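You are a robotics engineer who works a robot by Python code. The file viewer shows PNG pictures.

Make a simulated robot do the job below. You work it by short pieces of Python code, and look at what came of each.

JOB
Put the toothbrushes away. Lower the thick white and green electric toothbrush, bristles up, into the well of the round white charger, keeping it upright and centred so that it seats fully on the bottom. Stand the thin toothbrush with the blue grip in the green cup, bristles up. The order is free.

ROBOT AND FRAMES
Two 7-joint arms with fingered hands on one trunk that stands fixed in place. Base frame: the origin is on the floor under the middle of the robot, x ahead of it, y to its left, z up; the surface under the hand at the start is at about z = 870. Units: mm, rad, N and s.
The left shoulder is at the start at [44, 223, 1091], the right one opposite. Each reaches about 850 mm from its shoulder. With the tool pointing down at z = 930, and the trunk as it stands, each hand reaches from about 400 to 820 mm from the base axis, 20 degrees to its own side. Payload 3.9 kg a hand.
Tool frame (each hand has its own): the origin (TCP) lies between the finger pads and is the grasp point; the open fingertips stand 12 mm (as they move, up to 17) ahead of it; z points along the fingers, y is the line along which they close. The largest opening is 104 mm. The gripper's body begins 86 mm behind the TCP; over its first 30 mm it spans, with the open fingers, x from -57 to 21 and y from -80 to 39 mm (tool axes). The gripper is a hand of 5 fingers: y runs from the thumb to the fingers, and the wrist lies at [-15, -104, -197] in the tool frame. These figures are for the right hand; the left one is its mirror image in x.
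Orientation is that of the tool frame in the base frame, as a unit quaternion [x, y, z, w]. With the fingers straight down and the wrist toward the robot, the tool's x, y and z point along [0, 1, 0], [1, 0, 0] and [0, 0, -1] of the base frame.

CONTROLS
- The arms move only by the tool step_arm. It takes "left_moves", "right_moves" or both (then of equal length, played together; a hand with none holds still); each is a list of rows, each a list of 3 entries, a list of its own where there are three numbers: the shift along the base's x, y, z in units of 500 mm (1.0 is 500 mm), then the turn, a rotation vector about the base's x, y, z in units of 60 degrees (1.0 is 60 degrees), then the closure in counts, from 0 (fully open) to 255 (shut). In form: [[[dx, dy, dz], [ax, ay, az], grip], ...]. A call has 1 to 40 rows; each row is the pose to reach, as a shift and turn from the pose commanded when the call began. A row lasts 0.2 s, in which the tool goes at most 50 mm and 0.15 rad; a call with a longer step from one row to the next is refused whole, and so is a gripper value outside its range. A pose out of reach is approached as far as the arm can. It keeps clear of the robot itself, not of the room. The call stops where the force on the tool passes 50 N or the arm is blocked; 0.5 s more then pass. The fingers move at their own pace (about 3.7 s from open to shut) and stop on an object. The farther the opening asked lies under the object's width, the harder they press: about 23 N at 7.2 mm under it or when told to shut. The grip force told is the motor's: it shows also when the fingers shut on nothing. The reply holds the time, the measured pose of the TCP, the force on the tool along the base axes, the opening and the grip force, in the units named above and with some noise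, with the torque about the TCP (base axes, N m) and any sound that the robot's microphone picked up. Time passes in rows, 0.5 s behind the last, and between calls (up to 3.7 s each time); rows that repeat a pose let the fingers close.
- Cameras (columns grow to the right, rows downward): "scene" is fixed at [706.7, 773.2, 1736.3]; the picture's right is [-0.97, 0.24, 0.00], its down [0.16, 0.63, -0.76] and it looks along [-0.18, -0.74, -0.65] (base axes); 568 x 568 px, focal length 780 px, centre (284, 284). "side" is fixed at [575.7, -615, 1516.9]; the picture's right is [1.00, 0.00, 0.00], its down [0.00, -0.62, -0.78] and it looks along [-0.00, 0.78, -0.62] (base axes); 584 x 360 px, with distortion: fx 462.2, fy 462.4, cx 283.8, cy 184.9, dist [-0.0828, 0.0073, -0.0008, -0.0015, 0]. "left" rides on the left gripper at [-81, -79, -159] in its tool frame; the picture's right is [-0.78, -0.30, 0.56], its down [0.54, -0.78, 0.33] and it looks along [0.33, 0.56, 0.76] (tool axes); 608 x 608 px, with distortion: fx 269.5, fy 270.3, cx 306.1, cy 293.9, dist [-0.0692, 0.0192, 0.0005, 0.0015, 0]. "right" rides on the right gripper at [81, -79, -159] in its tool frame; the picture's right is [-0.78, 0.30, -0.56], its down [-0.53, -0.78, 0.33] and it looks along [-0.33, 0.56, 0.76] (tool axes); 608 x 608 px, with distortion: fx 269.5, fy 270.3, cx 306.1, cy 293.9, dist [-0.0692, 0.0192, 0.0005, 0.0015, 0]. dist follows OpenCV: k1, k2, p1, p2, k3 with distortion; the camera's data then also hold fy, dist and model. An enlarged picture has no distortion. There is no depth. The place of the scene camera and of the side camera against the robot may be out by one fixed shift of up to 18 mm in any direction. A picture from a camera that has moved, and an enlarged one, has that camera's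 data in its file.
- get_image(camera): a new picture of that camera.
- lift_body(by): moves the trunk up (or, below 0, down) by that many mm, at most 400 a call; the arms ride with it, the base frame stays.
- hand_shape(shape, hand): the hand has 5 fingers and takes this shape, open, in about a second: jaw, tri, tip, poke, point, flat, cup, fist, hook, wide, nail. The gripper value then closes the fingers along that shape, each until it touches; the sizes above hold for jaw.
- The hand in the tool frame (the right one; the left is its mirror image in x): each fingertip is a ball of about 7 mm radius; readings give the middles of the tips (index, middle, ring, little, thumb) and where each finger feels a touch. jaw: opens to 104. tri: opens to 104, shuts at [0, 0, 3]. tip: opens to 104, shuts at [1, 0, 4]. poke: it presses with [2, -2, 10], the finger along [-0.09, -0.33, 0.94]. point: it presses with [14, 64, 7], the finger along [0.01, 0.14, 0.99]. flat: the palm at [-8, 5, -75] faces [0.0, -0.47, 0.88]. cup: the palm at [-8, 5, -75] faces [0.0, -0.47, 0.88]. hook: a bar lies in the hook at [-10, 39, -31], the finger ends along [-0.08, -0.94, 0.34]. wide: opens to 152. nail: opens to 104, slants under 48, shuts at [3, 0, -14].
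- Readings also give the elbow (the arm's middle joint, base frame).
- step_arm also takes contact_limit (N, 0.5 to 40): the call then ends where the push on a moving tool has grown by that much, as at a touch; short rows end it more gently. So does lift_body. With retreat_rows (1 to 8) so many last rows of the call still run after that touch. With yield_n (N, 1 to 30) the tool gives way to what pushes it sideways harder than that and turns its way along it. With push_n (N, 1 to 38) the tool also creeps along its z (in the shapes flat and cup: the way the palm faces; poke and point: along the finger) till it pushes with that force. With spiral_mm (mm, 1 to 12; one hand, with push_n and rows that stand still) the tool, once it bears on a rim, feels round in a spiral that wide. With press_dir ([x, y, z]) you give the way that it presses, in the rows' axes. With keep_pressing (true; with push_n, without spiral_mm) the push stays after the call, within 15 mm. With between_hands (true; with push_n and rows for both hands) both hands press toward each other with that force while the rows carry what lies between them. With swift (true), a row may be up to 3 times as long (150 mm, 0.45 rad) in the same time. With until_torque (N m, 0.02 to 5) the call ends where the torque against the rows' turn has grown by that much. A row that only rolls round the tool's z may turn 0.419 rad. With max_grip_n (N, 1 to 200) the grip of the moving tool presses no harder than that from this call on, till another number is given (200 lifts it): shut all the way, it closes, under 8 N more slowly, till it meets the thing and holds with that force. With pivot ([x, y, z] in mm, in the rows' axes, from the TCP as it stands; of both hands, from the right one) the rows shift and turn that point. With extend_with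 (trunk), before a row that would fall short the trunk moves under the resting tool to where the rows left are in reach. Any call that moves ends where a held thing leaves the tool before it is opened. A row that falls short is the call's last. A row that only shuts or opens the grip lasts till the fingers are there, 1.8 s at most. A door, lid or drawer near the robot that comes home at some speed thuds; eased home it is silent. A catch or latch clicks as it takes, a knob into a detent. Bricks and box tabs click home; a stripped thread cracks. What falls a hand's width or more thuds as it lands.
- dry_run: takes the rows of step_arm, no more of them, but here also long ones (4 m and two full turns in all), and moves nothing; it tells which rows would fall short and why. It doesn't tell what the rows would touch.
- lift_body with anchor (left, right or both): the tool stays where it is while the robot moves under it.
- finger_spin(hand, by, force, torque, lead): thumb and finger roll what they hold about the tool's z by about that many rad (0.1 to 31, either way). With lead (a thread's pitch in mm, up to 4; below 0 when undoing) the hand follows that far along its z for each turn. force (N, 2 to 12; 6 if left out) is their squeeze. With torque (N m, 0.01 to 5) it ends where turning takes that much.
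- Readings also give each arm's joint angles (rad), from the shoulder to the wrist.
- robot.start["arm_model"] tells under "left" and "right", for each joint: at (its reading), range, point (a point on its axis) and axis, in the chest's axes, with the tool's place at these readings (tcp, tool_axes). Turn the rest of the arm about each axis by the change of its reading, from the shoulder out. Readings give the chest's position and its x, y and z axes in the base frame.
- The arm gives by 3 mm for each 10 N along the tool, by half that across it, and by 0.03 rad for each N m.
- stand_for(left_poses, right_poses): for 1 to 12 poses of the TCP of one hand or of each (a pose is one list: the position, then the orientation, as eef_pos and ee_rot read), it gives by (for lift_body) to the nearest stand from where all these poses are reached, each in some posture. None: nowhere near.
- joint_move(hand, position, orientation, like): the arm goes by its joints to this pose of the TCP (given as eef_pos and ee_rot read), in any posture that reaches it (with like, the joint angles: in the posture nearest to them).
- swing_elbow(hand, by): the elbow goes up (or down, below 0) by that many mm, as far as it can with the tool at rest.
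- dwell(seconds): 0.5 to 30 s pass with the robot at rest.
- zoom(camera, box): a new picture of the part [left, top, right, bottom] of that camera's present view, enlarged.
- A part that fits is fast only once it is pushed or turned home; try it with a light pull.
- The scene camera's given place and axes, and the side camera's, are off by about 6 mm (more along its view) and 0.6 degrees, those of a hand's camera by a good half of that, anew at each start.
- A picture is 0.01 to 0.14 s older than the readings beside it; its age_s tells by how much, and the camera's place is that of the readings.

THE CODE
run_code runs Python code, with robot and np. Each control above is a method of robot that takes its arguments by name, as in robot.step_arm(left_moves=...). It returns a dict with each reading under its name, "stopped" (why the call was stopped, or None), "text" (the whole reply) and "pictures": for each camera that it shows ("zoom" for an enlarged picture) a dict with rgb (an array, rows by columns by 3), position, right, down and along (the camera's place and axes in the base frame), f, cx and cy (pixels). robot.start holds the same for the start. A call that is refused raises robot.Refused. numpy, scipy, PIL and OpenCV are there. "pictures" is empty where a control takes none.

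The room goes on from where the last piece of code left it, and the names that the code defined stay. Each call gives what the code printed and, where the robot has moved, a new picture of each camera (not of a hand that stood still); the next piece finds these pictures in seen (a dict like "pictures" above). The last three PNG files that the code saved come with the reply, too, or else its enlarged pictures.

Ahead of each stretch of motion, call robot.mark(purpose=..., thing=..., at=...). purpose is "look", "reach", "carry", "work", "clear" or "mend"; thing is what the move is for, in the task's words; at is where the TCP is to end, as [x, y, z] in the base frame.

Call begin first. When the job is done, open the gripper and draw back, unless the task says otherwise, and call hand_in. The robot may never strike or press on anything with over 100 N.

Request:
begin()

```text
The code runs in /workdir/runs/start0.
t: 0.0
left_eef_pos: [545.8, 112.1, 1155.0]
left_ee_rot: [0.707, 0.707, -0.001, -0.001]
left_contact_force: [1.0, -0.1, -0.6]
left_wrist_torque: [0.03, 0.01, 0.01]
left_grip_width: 103.6
left_grip_force: 0.0
left_shape: jaw
left_fingertips: [[-6.6, 57.3, 2.4], [11.2, 58.4, 3.5], [27.7, 59.4, 0.3], [43.3, 56.2, -19.4], [-0.6, -58.9, 2.2]]
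left_joint angles: [1.857, 0.405, -0.932, 1.527, 1.079, -1.946, 0.885]
left_elbow: [346.9, 338.3, 1152.3]
right_eef_pos: [449.3, -229.4, 1117.7]
right_ee_rot: [0.706, 0.708, 0.0, 0.0]
right_contact_force: [0.5, 0.5, 0.4]
right_wrist_torque: [0.0, 0.0, -0.01]
right_grip_width: 103.7
right_grip_force: 0.1
right_shape: jaw
right_fingertips: [[6.2, 58.0, 3.0], [-11.1, 59.4, 3.9], [-27.8, 59.4, -0.1], [-43.2, 57.1, -18.9], [0.2, -59.3, 1.2]]
right_joint angles: [1.714, 0.833, -0.768, 2.002, -1.834, 2.007, -2.197]
right_elbow: [274.2, -456.0, 1111.2]
trunk travel left (down, up): [-211.0, 180.0]
chest position: [6.7, -2.0, 1095.1]
chest axes: [[0.9929, 0.0001, -0.1189], [0.0, 1.0, 0.0007], [0.1189, -0.0007, 0.9929]]
at 0 s; pictures: scene, right, left, side
```

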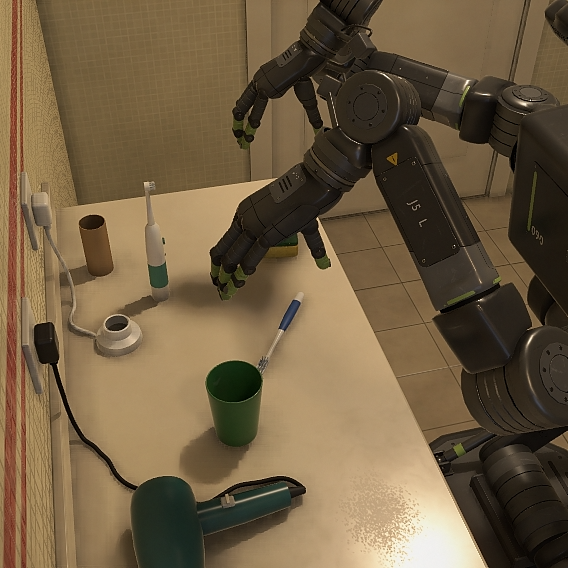

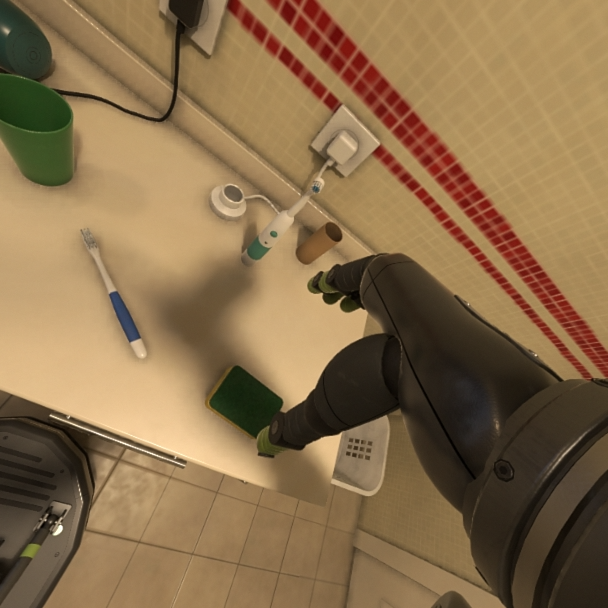

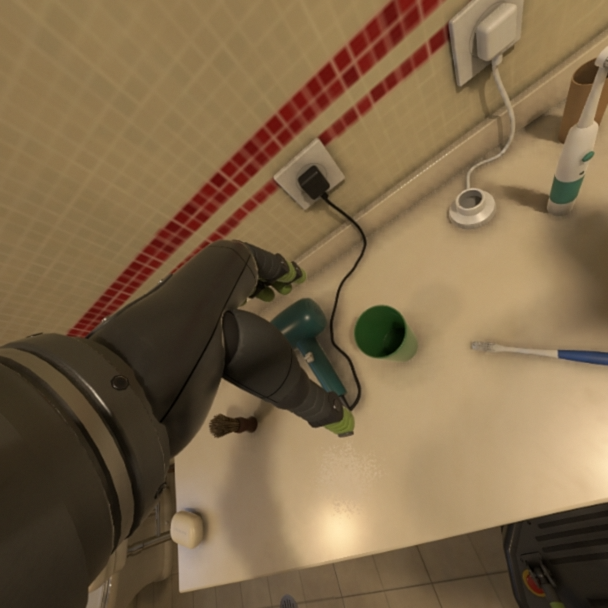

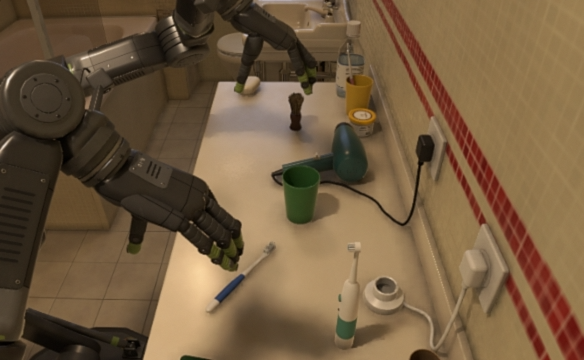

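```python
import numpy as np, cv2, json, pickle
from PIL import Image
print(robot.start.keys())
for k,v in robot.start['pictures'].items():
    print(k,{a:(b if a!='rgb' else b.shape) for a,b in v.items()})
print(robot.start['arm_model'])
Z={}
def zm(name,cam,box):
    r=robot.zoom(camera=cam,box=box)
    p=r['pictures']['zoom']; Z[name]=p
    Image.fromarray(p['rgb']).save(name+'.png')
    print(name,{a:(b if a!='rgb' else b.shape) for a,b in p.items()})
    return p
zm('s_el','scene',[70,170,270,370])
zm('d_el','side',[300,230,430,360])
zm('r_el','right',[195,150,345,300])
```

```text
dict_keys(['stopped', 'text', 't', 'left_eef_pos', 'left_ee_rot', 'left_contact_force', 'left_wrist_torque', 'left_grip_width', 'left_grip_force', 'left_shape', 'left_fingertips', 'left_joint angles', 'left_elbow', 'right_eef_pos', 'right_ee_rot', 'right_contact_force', 'right_wrist_torque', 'right_grip_width', 'right_grip_force', 'right_shape', 'right_fingertips', 'right_joint angles', 'right_elbow', 'trunk travel left (down, up)', 'chest position', 'chest axes', 'pictures', 'arm_model'])
scene {'position': array([ 706.7,  773.2, 1736.3]), 'right': array([-0.9708,  0.2398,  0.    ]), 'down': array([ 0.1563,  0.6325, -0.7586]), 'along': array([-0.1819, -0.7365, -0.6515]), 'f': 780.3, 'cx': 284.0, 'cy': 284.0, 'age_s': 0.063, 'rgb': (568, 568, 3)}
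right {'position': array([ 370. , -150.6, 1275.9]), 'right': array([ 0.2956, -0.7756,  0.5577]), 'down': array([-0.7772, -0.5347, -0.3318]), 'along': array([ 0.5556, -0.3353, -0.7609]), 'f': 269.5, 'cx': 306.1, 'cy': 293.9, 'fy': 270.3, 'dist': array([-0.0692,  0.0192,  0.0005,  0.0015,  0.    ]), 'model': 'radial', 'age_s': 0.038, 'rgb': (608, 608, 3)}
left {'position': array([ 467. ,   30.6, 1312.5]), 'right': array([-0.2962, -0.776 , -0.5569]), 'down': array([-0.7784,  0.534 , -0.3301]), 'along': array([ 0.5535,  0.3356, -0.7622]), 'f': 269.5, 'cx': 306.1, 'cy': 293.9, 'fy': 270.3, 'dist': array([-0.0692,  0.0192,  0.0005,  0.0015,  0.    ]), 'model': 'radial', 'age_s': 0.021, 'rgb': (608, 608, 3)}
side {'position': array([ 575.7, -615. , 1516.9]), 'right': array([1.    , 0.0041, 0.    ]), 'down': array([ 0.0026, -0.6205, -0.7842]), 'along': array([-0.0032,  0.7842, -0.6205]), 'f': 462.2, 'cx': 283.8, 'cy': 184.9, 'fy': 462.4, 'dist': array([-0.0828,  0.0073, -0.0008, -0.0015,  0.    ]), 'model': 'radial', 'age_s': 0.073, 'rgb': (360, 584, 3)}
{'left': {'at': [1.85668, 0.40457, -0.93166, 1.52646, 1.07949, -1.94517, 0.88506], 'range': [[-1.15192, 2.96706], [-0.40143, 2.56563], [-2.56563, 2.56563], [0.03491, 2.51327], [-2.86234, 2.86234], [-2.00713, 2.00713], [-3.00197, 3.00197]], 'point': [[37.8, 154.3, 0.3], [37.8, 223.8, 0.3], [124.4, 262.5, 25.9], [329.3, 338.0, 98.9], [363.4, 277.0, 168.7], [398.9, 129.1, 307.1], [437.0, 129.1, 267.4]], 'axis': [[-0.0001, -1.0, 0.0007], [-0.2839, 0.0007, 0.9589], [-0.8815, -0.3938, -0.2607], [0.453, -0.5489, -0.7025], [-0.1725, 0.7192, -0.6731], [-0.5575, -0.6346, -0.5352], [-0.6928, 0.0003, 0.7212]], 'slides': [False, False, False, False, False, False, False], 'tcp': [526.1, 114.0, 123.7], 'tool_axes': [[-0.001, 1.0, -0.0014], [0.9929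, 0.0012, 0.1193], [0.1193, -0.0013, -0.9929]]}, 'right': {'at': [1.71322, 0.83322, -0.76847, 2.00224, -1.83486, 2.00713, -2.19754], 'range': [[-1.15192, 2.96706], [-0.40143, 2.56563], [-2.56563, 2.56563], [0.03491, 2.51327], [-2.86234, 2.86234], [-2.00713, 2.00713], [-3.00197, 3.00197]], 'point': [[37.8, -152.8, 0.5], [37.8, -222.3, 0.6], [103.2, -295.0, 10.1], [263.9, -455.4, 48.1], [288.1, -393.9, 121.6], [306.6, -242.8, 259.9], [344.8, -242.9, 220.2]], 'axis': [[-0.0001, -1.0, 0.0007], [0.1438, -0.0007, -0.9896], [0.6654, -0.7401, 0.0972], [-0.6266, -0.4831, 0.6116], [0.0902, 0.7345, 0.6726], [-0.5838, 0.5862, -0.5618], [0.6932, -0.0005, -0.7208]], 'slides': [False, False, False, False, False, False, False], 'tcp': [434.0, -227.9, 76.6], 'tool_axes': [[0.0, 1.0, -0.0006], [0.9928, 0.0, 0.1198], [0.1198, -0.0006, -0.9928]]}}
s_el {'position': array([ 706.7,  773.2, 1736.3]), 'right': array([-0.9708,  0.2398,  0.    ]), 'down': array([ 0.1563,  0.6325, -0.7586]), 'along': array([-0.1819, -0.7365, -0.6515]), 'f': 2216.0, 'cx': 607.8, 'cy': 323.8, 'age_s': 0.063, 'rgb': (568, 568, 3)}
d_el {'position': array([ 575.7, -615. , 1516.9]), 'right': array([1.    , 0.0041, 0.    ]), 'down': array([ 0.0026, -0.6205, -0.7842]), 'along': array([-0.0032,  0.7842, -0.6205]), 'f': 1240.4, 'cx': 69.2, 'cy': -121.3, 'age_s': 0.073, 'rgb': (359, 584, 3)}
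r_el {'position': array([ 370. , -150.6, 1275.9]), 'right': array([ 0.2956, -0.7756,  0.5577]), 'down': array([-0.7772, -0.5347, -0.3318]), 'along': array([ 0.5556, -0.3353, -0.7609]), 'f': 1061.7, 'cx': 452.1, 'cy': 583.5, 'age_s': 0.038, 'rgb': (608, 608, 3)}
at 0 s; pictures: s_el.png, d_el.png, r_el.png
```

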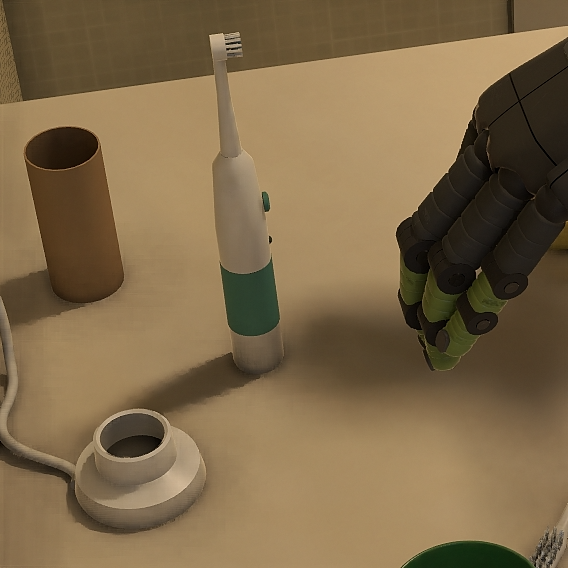

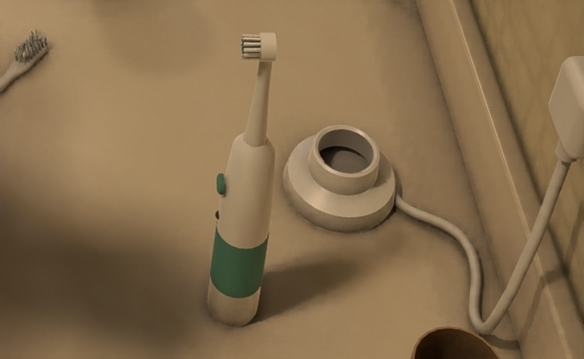

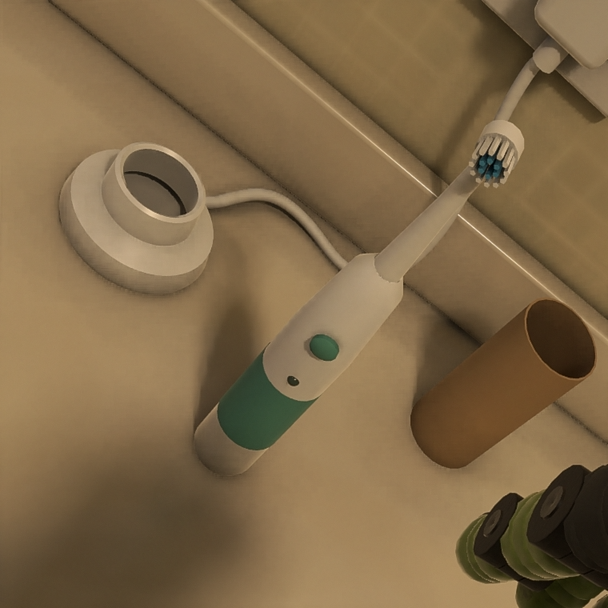

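```python
zm('l_el','left',[435,50,608,235])
zm('s_th','scene',[180,280,350,450])
zm('d_th','side',[180,150,350,320])
```

```text
l_el {'position': array([ 467. ,   30.6, 1312.5]), 'right': array([-0.2962, -0.776 , -0.5569]), 'down': array([-0.7784,  0.534 , -0.3301]), 'along': array([ 0.5535,  0.3356, -0.7622]), 'f': 822.2, 'cx': -384.3, 'cy': 790.1, 'age_s': 0.021, 'rgb': (608, 608, 3)}
s_th {'position': array([ 706.7,  773.2, 1736.3]), 'right': array([-0.9708,  0.2398,  0.    ]), 'down': array([ 0.1563,  0.6325, -0.7586]), 'along': array([-0.1819, -0.7365, -0.6515]), 'f': 2607.1, 'cx': 347.5, 'cy': 13.4, 'age_s': 0.063, 'rgb': (568, 568, 3)}
d_th {'position': array([ 575.7, -615. , 1516.9]), 'right': array([1.    , 0.0041, 0.    ]), 'down': array([ 0.0026, -0.6205, -0.7842]), 'along': array([-0.0032,  0.7842, -0.6205]), 'f': 967.9, 'cx': 331.5, 'cy': 73.1, 'age_s': 0.073, 'rgb': (359, 584, 3)}
at 0 s; pictures: l_el.png, s_th.png, d_th.png
```

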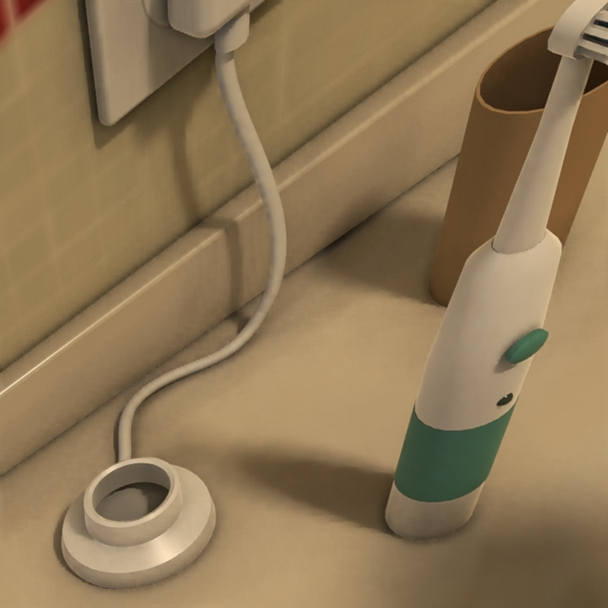

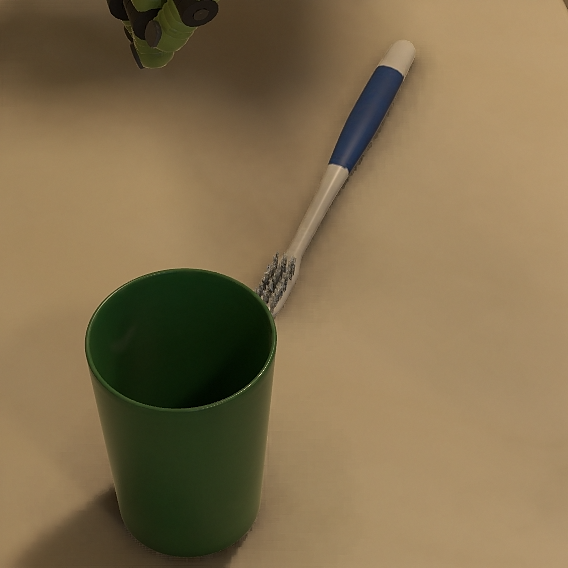

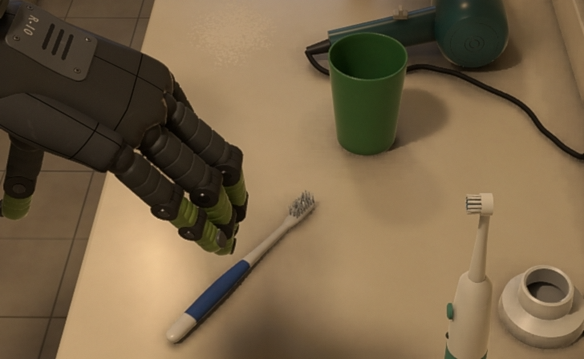

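```python
zm('r_th','right',[40,215,190,365])
zm('l_th','left',[340,260,608,440])
zm('r_cup','right',[0,60,140,200])
```

```text
r_th {'position': array([ 370. , -150.6, 1275.9]), 'right': array([ 0.2956, -0.7756,  0.5577]), 'down': array([-0.7772, -0.5347, -0.3318]), 'along': array([ 0.5556, -0.3353, -0.7609]), 'f': 990.2, 'cx': 1040.6, 'cy': 319.8, 'age_s': 0.038, 'rgb': (608, 608, 3)}
l_th {'position': array([ 467. ,   30.6, 1312.5]), 'right': array([-0.2962, -0.776 , -0.5569]), 'down': array([-0.7784,  0.534 , -0.3301]), 'along': array([ 0.5535,  0.3356, -0.7622]), 'f': 573.4, 'cx': -72.4, 'cy': 177.9, 'age_s': 0.021, 'rgb': (608, 608, 3)}
r_cup {'position': array([ 370. , -150.6, 1275.9]), 'right': array([ 0.2956, -0.7756,  0.5577]), 'down': array([-0.7772, -0.5347, -0.3318]), 'along': array([ 0.5556, -0.3353, -0.7609]), 'f': 1046.7, 'cx': 1276.4, 'cy': 977.6, 'age_s': 0.038, 'rgb': (608, 608, 3)}
at 0 s; pictures: r_th.png, l_th.png, r_cup.png
```

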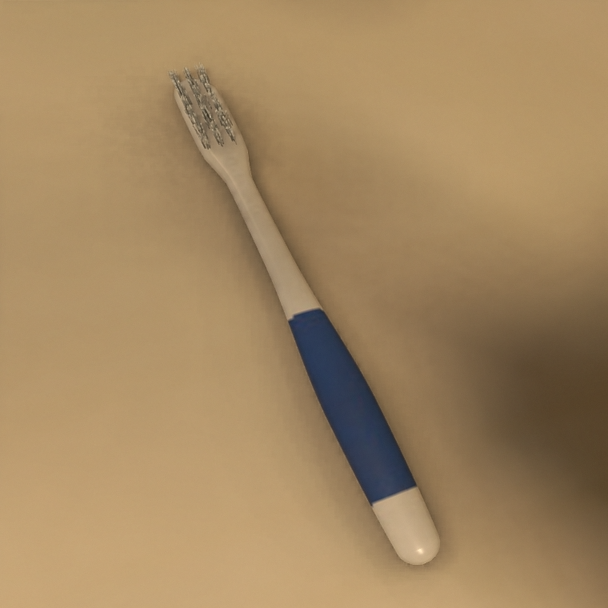

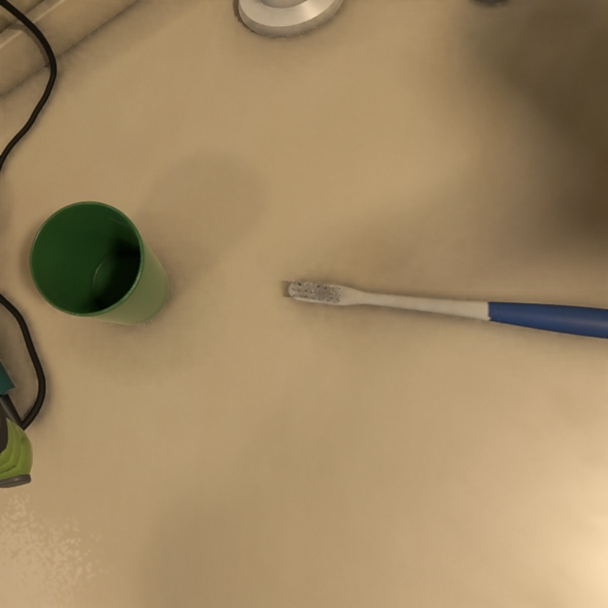

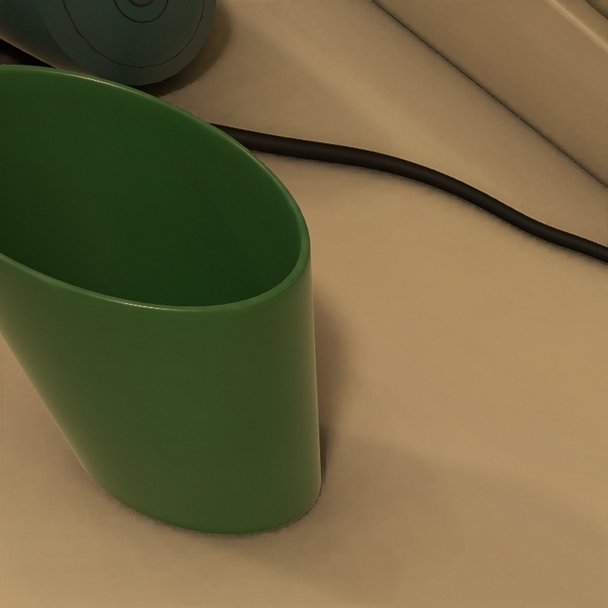

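```python
from scipy.spatial.transform import Rotation as Rot
from scipy.optimize import least_squares
np.set_printoptions(precision=3,suppress=True,linewidth=150)
def ray(p,uv):
    u,v=uv
    x=(u-p['cx'])/p['f']; y=(v-p['cy'])/p.get('fy',p['f'])
    if 'dist' in p and p['dist'] is not None:
        K=np.array([[p['f'],0,p['cx']],[0,p['fy'],p['cy']],[0,0,1]])
        x,y=cv2.undistortPoints(np.array([[[u,v]]],float),K,np.array(p['dist']))[0,0]
    d=x*p['right']+y*p['down']+p['along']
    return np.array(p['position'],float),d/np.linalg.norm(d)
def proj(p,P):
    P=np.atleast_2d(P)-p['position']
    c=np.stack([P@p['right'],P@p['down'],P@p['along']],1)
    if 'dist' in p and p['dist'] is not None:
        K=np.array([[p['f'],0,p['cx']],[0,p['fy'],p['cy']],[0,0,1]])
        return cv2.projectPoints(c,np.zeros(3),np.zeros(3),K,np.array(p['dist']))[0][:,0]
    return np.stack([c[:,0]/c[:,2]*p['f']+p['cx'],c[:,1]/c[:,2]*p['f']+p['cy']],1)
def tri(obs,verbose=True):
    A=np.zeros((3,3));b=np.zeros(3);rs=[]
    for n,uv in obs:
        o,d=ray(Z[n] if isinstance(n,str) else n,uv);M=np.eye(3)-np.outer(d,d);A+=M;b+=M@o;rs.append((o,M))
    P=np.linalg.solve(A,b)
    if verbose: print(P,[round(float(np.linalg.norm(M@(P-o))),1) for o,M in rs])
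    return P
def onz(n,uv,z):
    o,d=ray(Z[n] if isinstance(n,str) else n,uv);return o+d*(z-o[2])/d[2]
feat={
'well':[('s_el',(132,434)),('d_el',(346,150)),('r_el',(158,181)),('l_el',(130,491))],
'button':[('s_el',(266,201)),('d_el',(220.5,183)),('r_el',(324,347)),('l_el',(527,345))],
'led':[('s_el',(270,240)),('d_el',(217,215)),('r_el',(293,381)),('l_el',(505,400))],
'blue1':[('s_th',(339,166)),('d_th',(246,262)),('r_th',(306,313)),('l_th',(490,311))],
'blue2':[('s_th',(390,69)),('d_th',(190,317)),('r_th',(394,495))],
'end':[('s_th',(406,44)),('d_th',(171,339)),('r_th',(426,563))],
'headtip':[('d_th',(311,201)),('r_th',(185,80)),('l_th',(288,290))],
'cuprim':[('s_th',(181,339)),('d_th',(368,56)),('l_th',(86,259))],
'eltop':[('s_el',(219,44)),('d_el',(268,45)),('r_el',(502,135))],
}
for k,o in feat.items():
    print(k);tri(o)
    h=[x for x in o if x[0][0] in 'lr']
    if len(h)==2: tri(h)
    h=[x for x in o if x[0][0] in 'sd']
    if len(h)==2: tri(h)
```

```text
well
[ 740.513 -116.149  908.218] [14.9, 4.5, 10.2, 8.0]
[ 737.021 -111.899  900.147] [1.1, 1.1]
[ 744.966 -124.03   918.19 ] [2.5, 2.5]
button
[ 650.503 -201.566  983.905] [15.5, 3.5, 9.3, 8.8]
[ 650.448 -200.344  971.166] [0.4, 0.4]
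[ 654.71  -209.317  995.352] [2.4, 2.4]
led
[ 650.693 -201.635  957.026] [15.4, 3.4, 9.1, 8.9]
[ 650.867 -200.528  943.485] [0.2, 0.2]
[ 655.074 -209.161  968.247] [2.5, 2.5]
blue1
[494.756 -70.245 884.463] [11.4, 6.7, 10.4, 7.8]
[491.82  -65.933 864.33 ] [2.1, 2.1]
[501.259 -78.015 890.307] [0.7, 0.7]
blue2
[ 455.358 -131.118  888.666] [8.2, 6.1, 12.9]
[ 461.528 -135.869  892.142] [0.6, 0.6]
end
[ 441.937 -150.669  885.698] [8.1, 6.6, 13.2]
[ 448.624 -154.669  889.443] [0.7, 0.7]
headtip
[549.112  14.744 863.352] [5.7, 5.3, 2.4]
[546.787  13.701 861.695] [2.9, 2.9]
cuprim
[601.722  94.956 976.955] [5.8, 4.9, 9.4]
[605.548  90.351 978.966] [0.7, 0.7]
eltop
[ 666.931 -203.799 1091.437] [11.1, 1.0, 11.7]
[ 668.62  -210.806 1098.896] [2.2, 2.2]
at 0 s; pictures: none, as the robot has not moved
```

```python
S0=robot.start['pictures']
def zat(name,cam,P,half,src=None):
    p=(src or S0)[cam]
    u,v=proj(p,np.array(P,float))[0]
    H,W=p['rgb'].shape[:2]
    hw=half*W/H
    l=int(round(min(max(u-hw,0),W-2*hw)));t=int(round(min(max(v-half,0),H-2*half)))
    r=robot.zoom(camera=cam,box=[l,t,int(l+2*hw),int(t+2*half)])
    q=r['pictures']['zoom'];Z[name]=q
    return q
def sheet(names,fn):
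    ims=[Z[n]['rgb'] if isinstance(n,str) else n for n in names]
    H=max(i.shape[0] for i in ims)
    Image.fromarray(np.hstack([np.pad(i,((0,H-i.shape[0]),(0,0),(0,0))) for i in ims])).save(fn)
zat('s_ch','scene',[745,-124,905],40);zat('d_ch','side',[745,-124,905],30)
zat('r_ch','right',[737,-112,888],40);zat('l_ch','left',[737,-112,888],40)
sheet(['s_ch','d_ch'],'a.png');sheet(['r_ch','l_ch'],'b.png')
```

```text
at 0 s; pictures: a.png, b.png
```

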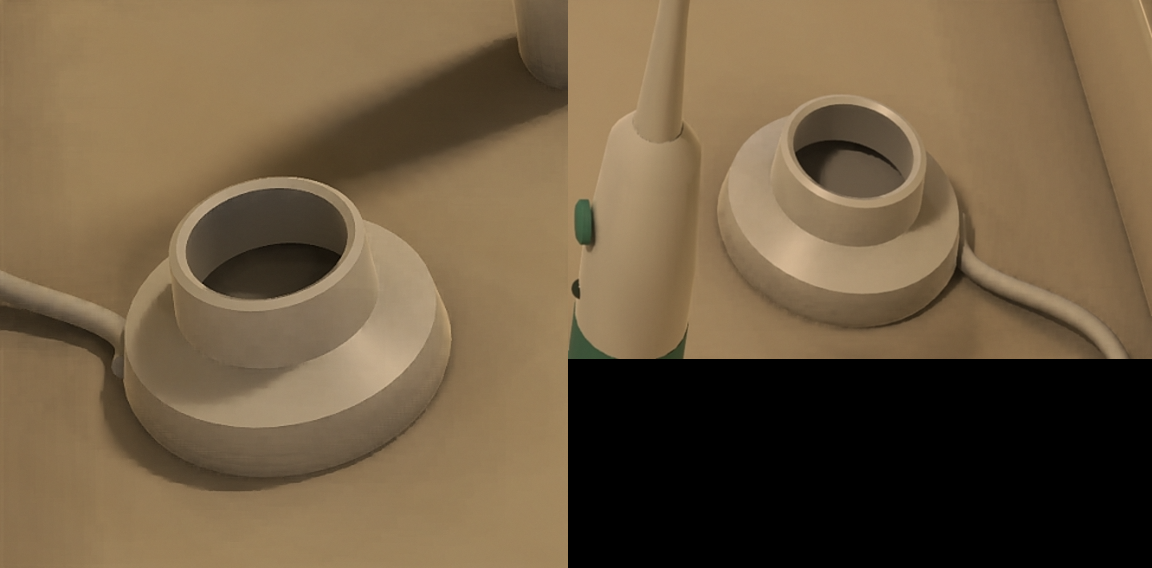

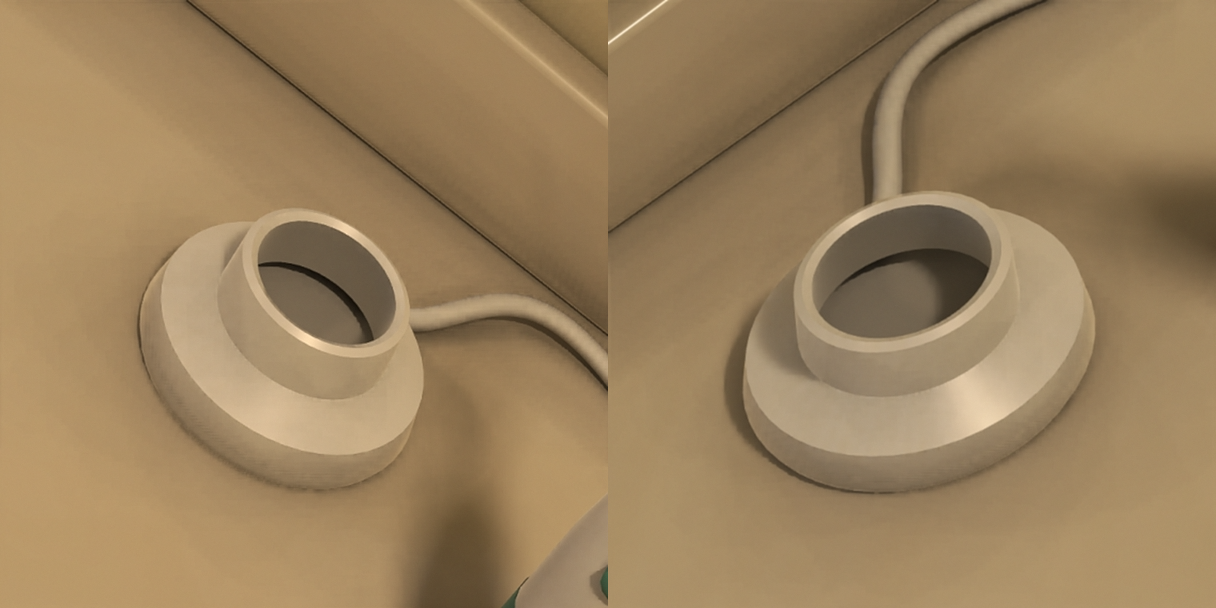

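```python
from scipy.ndimage import map_coordinates, gaussian_filter
def circ(c,r,n=72,a0=0,a1=2*np.pi):
    a=np.linspace(a0,a1,n,endpoint=False)
    return np.array(c,float)+r*np.stack([np.cos(a),np.sin(a),0*a],1)
def fitc(P):
    A=np.c_[2*P[:,:2],np.ones(len(P))];s=np.linalg.lstsq(A,(P[:,:2]**2).sum(1),rcond=None)[0]
    x0=[s[0],s[1],np.sqrt(s[2]+s[0]**2+s[1]**2)]
    r=least_squares(lambda x:np.linalg.norm(P[:,:2]-x[:2],axis=1)-x[2],x0,loss='cauchy',f_scale=0.15)
    return r.x,np.median(abs(r.fun))
def refine(n,pts,z,w=1.0,sign=1,chan=None):
    p=Z[n];P=np.array([onz(n,uv,z) for uv in pts]);x,_=fitc(P)
    g=p['rgb'].astype(float);g=gaussian_filter(g.mean(2) if chan is None else chan(g),0.8)
    for it in range(2):
        Q=[]
        for a in np.linspace(0,2*np.pi,90,endpoint=False):
            rr=x[2]+np.linspace(-w,w,41)
            L=np.c_[x[0]+rr*np.cos(a),x[1]+rr*np.sin(a),np.full(41,z)]
            uv=proj(p,L)
            if uv.min()<0 or uv[:,0].max()>=g.shape[1] or uv[:,1].max()>=g.shape[0]: continue
            v=map_coordinates(g,[uv[:,1],uv[:,0]],order=3,prefilter=False)
            Q.append(L[np.argmax(sign*np.gradient(v))])
        x,e=fitc(np.array(Q))
    uv=proj(p,[x[0],x[1],z])[0]
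    print(n,x,round(e,2),uv);return x,uv
W={}
W['s_ch']=refine('s_ch',[(186,250),(275,188),(348,237),(258,298),(215,206),(320,279)],915)
W['d_ch']=refine('d_ch',[(226,146),(278,104),(346,157),(295,198),(250,182),(325,120)],915)
W['r_ch']=refine('r_ch',[(258,260),(298,221),(396,305),(355,344),(295,320),(360,245)],900)
W['l_ch']=refine('l_ch',[(204,295),(325,205),(383,250),(260,338),(240,238),(345,313)],900)
zat('s_cup','scene',[605,90,940],55);zat('d_cup','side',[605,90,940],36);zat('l_cup','left',[600,100,930],42)
sheet(['s_cup','d_cup'],'a.png')
zat('r_h','right',[530,-5,868],36);zat('r_g','right',[465,-110,868],42)
zat('l_h','left',[520,-20,868],55)
sheet(['l_cup','l_h'],'b.png');sheet(['r_h','r_g'],'c.png')
```

```text
s_ch [ 747.57  -127.409   17.276] 0.1 [266.304 242.635]
d_ch [ 742.991 -121.906   16.825] 0.04 [284.783 149.712]
r_ch [ 736.472 -112.788   17.293] 0.05 [327.548 282.085]
l_ch [ 738.08  -112.398   16.929] 0.01 [291.067 270.793]
at 0 s; pictures: a.png, b.png, c.png
```

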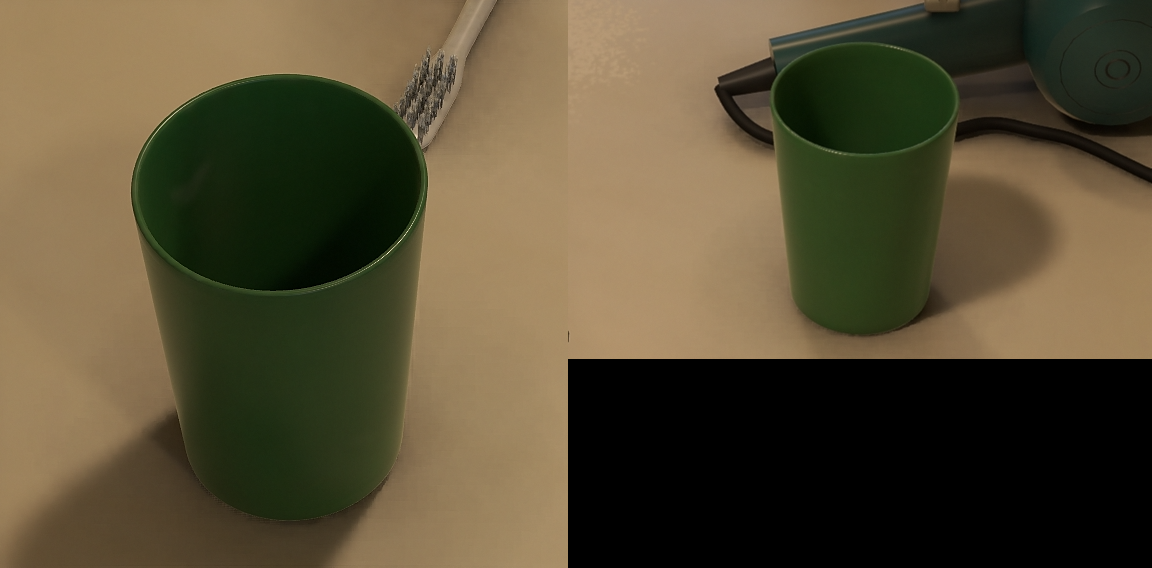

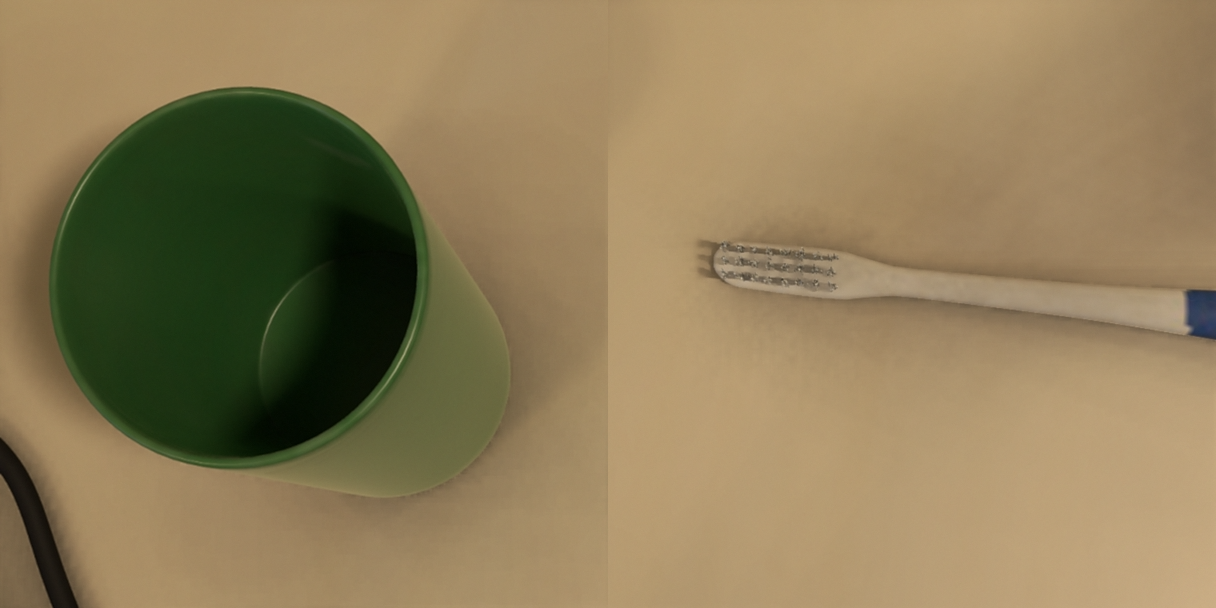

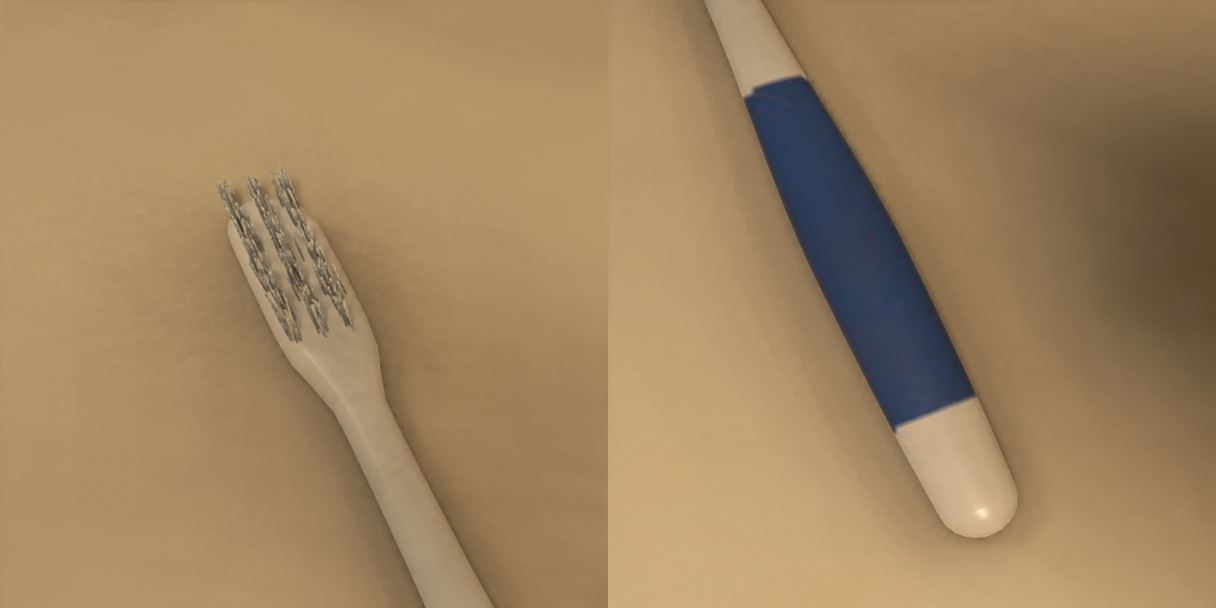

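```python
CAM={'s':0,'d':1,'r':2,'l':3}
def corr(p,n,X):
    i=CAM[n[0]];t=X[6*i:6*i+3];w=X[6*i+3:6*i+6]
    Rm=np.stack([p['right'],p['down'],p['along']],1)
    R2=Rm@Rot.from_rotvec(w).as_matrix()
    q=dict(p);q['position']=p['position']+Rm@t+(X[24:27] if i<2 else 0)
    q['right'],q['down'],q['along']=R2.T
    return q
feat={
'well':[(n,W[n][1]) for n in W],
'button':[('s_el',(266,201)),('d_el',(220.5,183)),('r_el',(323,347.5)),('l_el',(527,345))],
'led':[('s_el',(270,240)),('d_el',(217.5,215)),('r_el',(293,381)),('l_el',(505,400))],
'blue1':[('s_th',(339,165)),('d_th',(246,262)),('r_g',(166,82)),('l_h',(578,312))],
'blue2':[('s_th',(390,68)),('d_th',(190,315)),('r_g',(326,412))],
'eltop':[('s_el',(219,44)),('d_el',(268,45)),('r_el',(502,138))],
'bristle':[('s_el',(241,45)),('d_el',(241,46)),('r_el',(488,170))],
}
circs={
'cuprim':[('s_cup',[(131,192),(285,73),(428,180),(270,296),(175,110),(380,99),(180,273),(380,260)]),
          ('d_cup',[(202,95),(295,41),(391,103),(295,157),(230,58),(360,59)]),
          ('l_cup',[(51,285),(247,86),(428,265),(235,469),(100,155),(365,130),(100,412),(380,390)])],
'cupbase':[('s_cup',[(295,520),(240,510),(205,486),(350,507),(385,480)]),
          ('d_cup',[(295,334),(260,328),(235,313),(330,327),(352,311)]),
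          ('l_cup',[(510,375),(495,438),(450,480),(390,497)]),
          ('r_cup',[(240,534),(170,524),(120,500),(290,523),(316,502)])],
'chbase':[('s_ch',[(275,477),(200,465),(150,432),(350,463),(420,415),(447,365)]),
          ('d_ch',[(280,326),(220,314),(170,275),(340,311),(378,278)]),
          ('r_ch',[(320,490),(250,473),(180,417),(143,355),(380,472)]),
          ('l_ch',[(260,492),(190,476),(150,438),(350,474),(440,413),(480,355)])],
}
onplane=['cupbase','chbase']
def BA(feat,circs,zprior=(870,5),verbose=True):
    fk=list(feat);ck=list(circs)
    x0=[np.zeros(27),[870]]
    for k in fk:x0.append(tri(feat[k],False))
    for k in ck:
        z=870 if k in onplane else 970
        n,pts=circs[k][0];c,_=fitc(np.array([onz(n,u,z) for u in pts]));x0.append([c[0],c[1],z,c[2]])
    x0=np.concatenate(x0)
    sig=np.r_[[3.5,3.5,6],[.006]*3,[3.5,3.5,6],[.006]*3,[2,2,3.3],[.0035]*3,[2,2,3.3],[.0035]*3,[9]*3]
    def f(x):
        r=[x[:27]/sig,[(x[27]-zprior[0])/zprior[1]]];i=28;C={}
        def cc(n):
            if n not in C:C[n]=corr(Z[n],n,x)
            return C[n]
        for k in fk:
            P=x[i:i+3];i+=3
            for n,uv in feat[k]:
                o,d=ray(cc(n),uv);r.append(np.cross(P-o,d)/(0.3 if k=='well' else 0.6))
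        for k in ck:
            c=x[i:i+4];i+=4
            if k in onplane:r.append([(c[2]-x[27])/0.3])
            for n,pts in circs[k]:
                P=np.array([onz(cc(n),u,c[2]) for u in pts]);r.append((np.linalg.norm(P[:,:2]-c[:2],axis=1)-c[3])/0.7)
        return np.concatenate(r)
    s=least_squares(f,x0,x_scale='jac',loss='soft_l1',f_scale=2.5);x=s.x
    sd=np.sqrt(np.diag(np.linalg.inv(s.jac.T@s.jac)))
    out={};i=28
    for k in fk:out[k]=x[i:i+3];verbose and print(k,x[i:i+3],sd[i:i+3]);i+=3
    for k in ck:out[k]=x[i:i+4];verbose and print(k,x[i:i+4],sd[i:i+4]);i+=4
    print('table',x[27],sd[27],'cost',s.cost,len(s.fun));print(x[:24].reshape(4,6),x[24:27])
    return x[:28],out
X,O=BA(feat,circs)
```

```text
well [ 736.521 -114.279  902.157] [2.599 1.853 2.732]
button [ 645.484 -199.385  978.57 ] [2.343 1.893 2.508]
led [ 646.097 -199.639  951.303] [2.359 1.911 2.595]
blue1 [490.686 -67.486 872.825] [2.14  1.784 2.868]
blue2 [ 450.105 -125.206  874.224] [2.136 1.821 2.915]
eltop [ 659.581 -198.923 1083.871] [2.371 1.873 2.259]
bristle [ 647.448 -199.129 1081.554] [2.339 1.871 2.263]
cuprim [596.412 101.208 966.584  36.99 ] [2.22  1.882 2.508 0.24 ]
cupbase [596.468 101.348 866.564  28.861] [2.288 1.948 2.859 0.448]
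chbase [ 736.439 -114.277  866.417   34.547] [2.623 1.875 2.857 0.384]
table 866.496596396273 2.8541028690840875 cost 25.331493296403007 168
[[-0.858  1.963  3.582 -0.011  0.006  0.007]
 [-1.872 -1.204 -2.678 -0.002 -0.002 -0.005]
 [ 0.633 -1.907  3.311 -0.     0.001  0.   ]
 [ 0.283  1.206 -5.256 -0.    -0.    -0.003]] [-6.302  1.075 -4.966]
at 0 s; pictures: none, as the robot has not moved
```

```python
def C(n): return corr(Z[n],n,X)
zat('s_e2','scene',[668,-208,970],65);zat('d_e2','side',[668,-208,980],55);zat('r_e2','right',[660,-199,945],45)
zat('s_t2','scene',[500,-75,885],48);zat('d_t2','side',[500,-75,885],40)
sheet(['s_e2','r_e2'],'a.png');sheet(['s_t2','d_t2'],'b.png')
zt=X[27]
for n,uv in [('r_g',(384,535)),('r_g',(286,433)),('r_g',(369,397)),('r_g',(135,97)),('r_g',(200,78)),('r_g',(195,252)),('r_g',(281,215)),('r_h',(334,412)),('r_h',(385,395)),('r_h',(426,607)),('r_h',(483,585)),('l_h',(105,262)),('l_h',(290,266)),('l_h',(288,297)),('l_h',(578,289)),('l_h',(578,334))]:
    print(n,uv,onz(C(n),uv,zt+4))
```

```text
r_g (384, 535) [ 435.046 -146.295  870.497]
r_g (286, 433) [ 443.946 -121.727  870.497]
r_g (369, 397) [ 456.091 -129.652  870.497]
r_g (135, 97) [486.231 -64.673 870.497]
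r_g (200, 78) [495.168 -70.742 870.497]
r_g (195, 252) [465.815 -89.907 870.497]
r_g (281, 215) [479.055 -97.27  870.497]
r_h (334, 412) [517.958 -21.986 870.497]
r_h (385, 395) [524.977 -25.378 870.497]
r_h (426, 607) [495.997 -52.556 870.497]
r_h (483, 585) [503.91  -56.512 870.497]
l_h (105, 262) [545.191  10.76  870.497]
l_h (290, 266) [525.067 -25.295 870.497]
l_h (288, 297) [518.581 -20.293 870.497]
l_h (578, 289) [494.999 -70.946 870.497]
l_h (578, 334) [486.436 -64.481 870.497]
at 0 s; pictures: a.png, b.png
```

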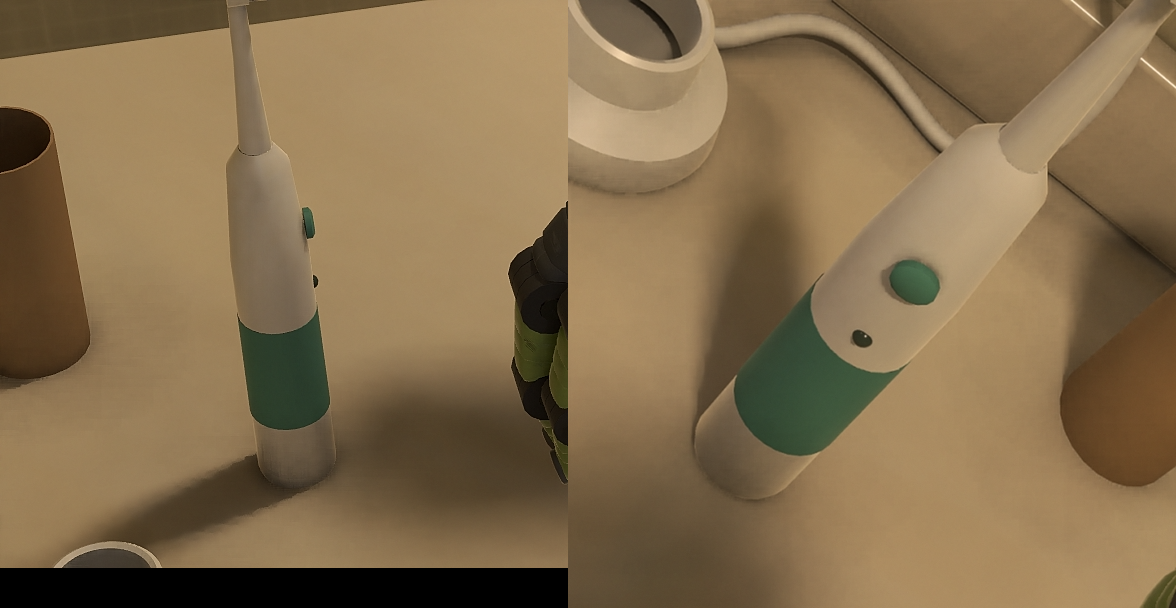

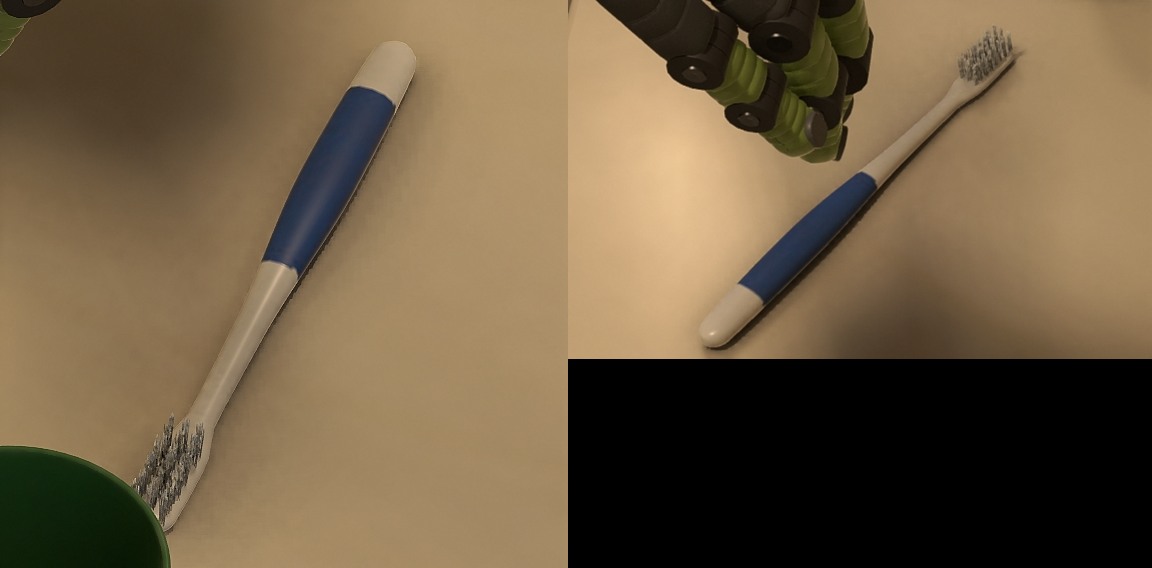

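```python
from scipy.interpolate import CubicSpline
from scipy.spatial.transform import RotationSpline
last=dict(robot.start)
def pose(h,r=None):
    r=r or last
    return np.array(r[h+'_eef_pos'],float),Rot.from_quat(r[h+'_ee_rot'])
cmd={h:pose(h) for h in('left','right')};grip={'left':0,'right':0}
def row(h,p,R,g):
    p0,R0=cmd[h]
    return [((np.array(p)-p0)/500).tolist(),((R*R0.inv()).as_rotvec()/(np.pi/3)).tolist(),int(round(g))]
def frame(x,z):
    z=np.array(z,float);z/=np.linalg.norm(z);x=np.array(x,float);x-=z*(x@z);x/=np.linalg.norm(x)
    return Rot.from_matrix(np.stack([x,np.cross(z,x),z],1))
def side(az,pitch):
    a,t=np.radians([az,pitch]);return frame([0,0,1],[np.cos(a)*np.cos(t),np.sin(a)*np.cos(t),-np.sin(t)])
E=np.array([435.2,-146.4,870.5]);H=np.array([545.0,10.6,870.5]);b=(H-E)/np.linalg.norm(H-E)
G=E+b*118;print(G,b)
Rg=frame(b,[0,0,-1])
for az in (55,35,15):
  for pit in (0,20):
    r=robot.dry_run(left_moves=[row('left',G+[0,0,50],Rg,200),row('left',G+[0,0,-10],Rg,200),row('left',G+[0,0,80],Rg,200),row('left',[600,105,1110],side(az,pit),200),row('left',[610,115,990],side(az,pit),200)])
    print(az,pit,r['text'])
print(r.keys())
for az in (10,28,45):
    r=robot.dry_run(right_moves=[row('right',[580,-230,990],side(az,10),0),row('right',[660,-199,955],side(az,10),0),row('right',[736,-114,1010],side(az,10),0),row('right',[736,-114,970],side(az,10),0)])
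    print(az,r['text'])
```

```text
[502.827 -49.702 870.5  ] [0.573 0.819 0.   ]
55 0 every row is in reach
left fingertips at the last pose, as now bent (base frame): [[658.0, 85.0, 984.0], [659.0, 85.0, 1001.0], [657.0, 82.0, 1018.0], [644.0, 68.0, 1033.0], [561.0, 152.0, 989.0]]
55 20 every row is in reach
left fingertips at the last pose, as now bent (base frame): [[656.0, 83.0, 983.0], [661.0, 88.0, 999.0], [663.0, 89.0, 1016.0], [653.0, 81.0, 1037.0], [561.0, 152.0, 989.0]]
35 0 every row is in reach
left fingertips at the last pose, as now bent (base frame): [[644.0, 70.0, 984.0], [645.0, 70.0, 1001.0], [643.0, 67.0, 1018.0], [625.0, 59.0, 1033.0], [576.0, 166.0, 989.0]]
35 20 every row is in reach
left fingertips at the last pose, as now bent (base frame): [[642.0, 69.0, 983.0], [648.0, 72.0, 999.0], [651.0, 72.0, 1016.0], [638.0, 68.0, 1037.0], [576.0, 166.0, 989.0]]
15 0 every row is in reach
left fingertips at the last pose, as now bent (base frame): [[626.0, 61.0, 984.0], [627.0, 60.0, 1001.0], [624.0, 58.0, 1018.0], [605.0, 56.0, 1033.0], [595.0, 174.0, 989.0]]
15 20 every row is in reach
left fingertips at the last pose, as now bent (base frame): [[624.0, 60.0, 983.0], [631.0, 61.0, 999.0], [633.0, 61.0, 1016.0], [620.0, 60.0, 1037.0], [595.0, 174.0, 989.0]]
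dict_keys(['stopped', 'text', 'every row is in reach', 'left fingertips at the last pose, as now bent (base frame)', 'pictures'])
10 every row is in reach
right fingertips at the last pose, as now bent (base frame): [[748.0, -170.0, 976.0], [746.0, -171.0, 959.0], [739.0, -172.0, 943.0], [718.0, -174.0, 932.0], [725.0, -55.0, 971.0]]
28 right hand would fall short: row 1, 2, 3, 4 (row 1: joint 5 at its end (1 is at the shoulder); short by 40.0 mm and 0.367 rad; another posture of the arm reaches the last pose; with extend_with the robot looks for a place from which the rows are in reach)
right fingertips at the last pose, as now bent (base frame): [[765.0, -163.0, 976.0], [763.0, -164.0, 959.0], [757.0, -168.0, 943.0], [737.0, -176.0, 932.0], [708.0, -60.0, 971.0]]
45 right hand would fall short: row 3, 4 (row 3: the arm would meet the robot's body; short by 106.0 mm and 0.0 rad; another posture of the arm reaches the last pose; with extend_with the robot looks for a place from which the rows are in reach)
right fingertips at the last pose, as now bent (base frame): [[778.0, -152.0, 976.0], [777.0, -154.0, 959.0], [772.0, -158.0, 943.0], [755.0, -172.0, 932.0], [693.0, -70.0, 971.0]]
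at 0 s; pictures: scene, side
```

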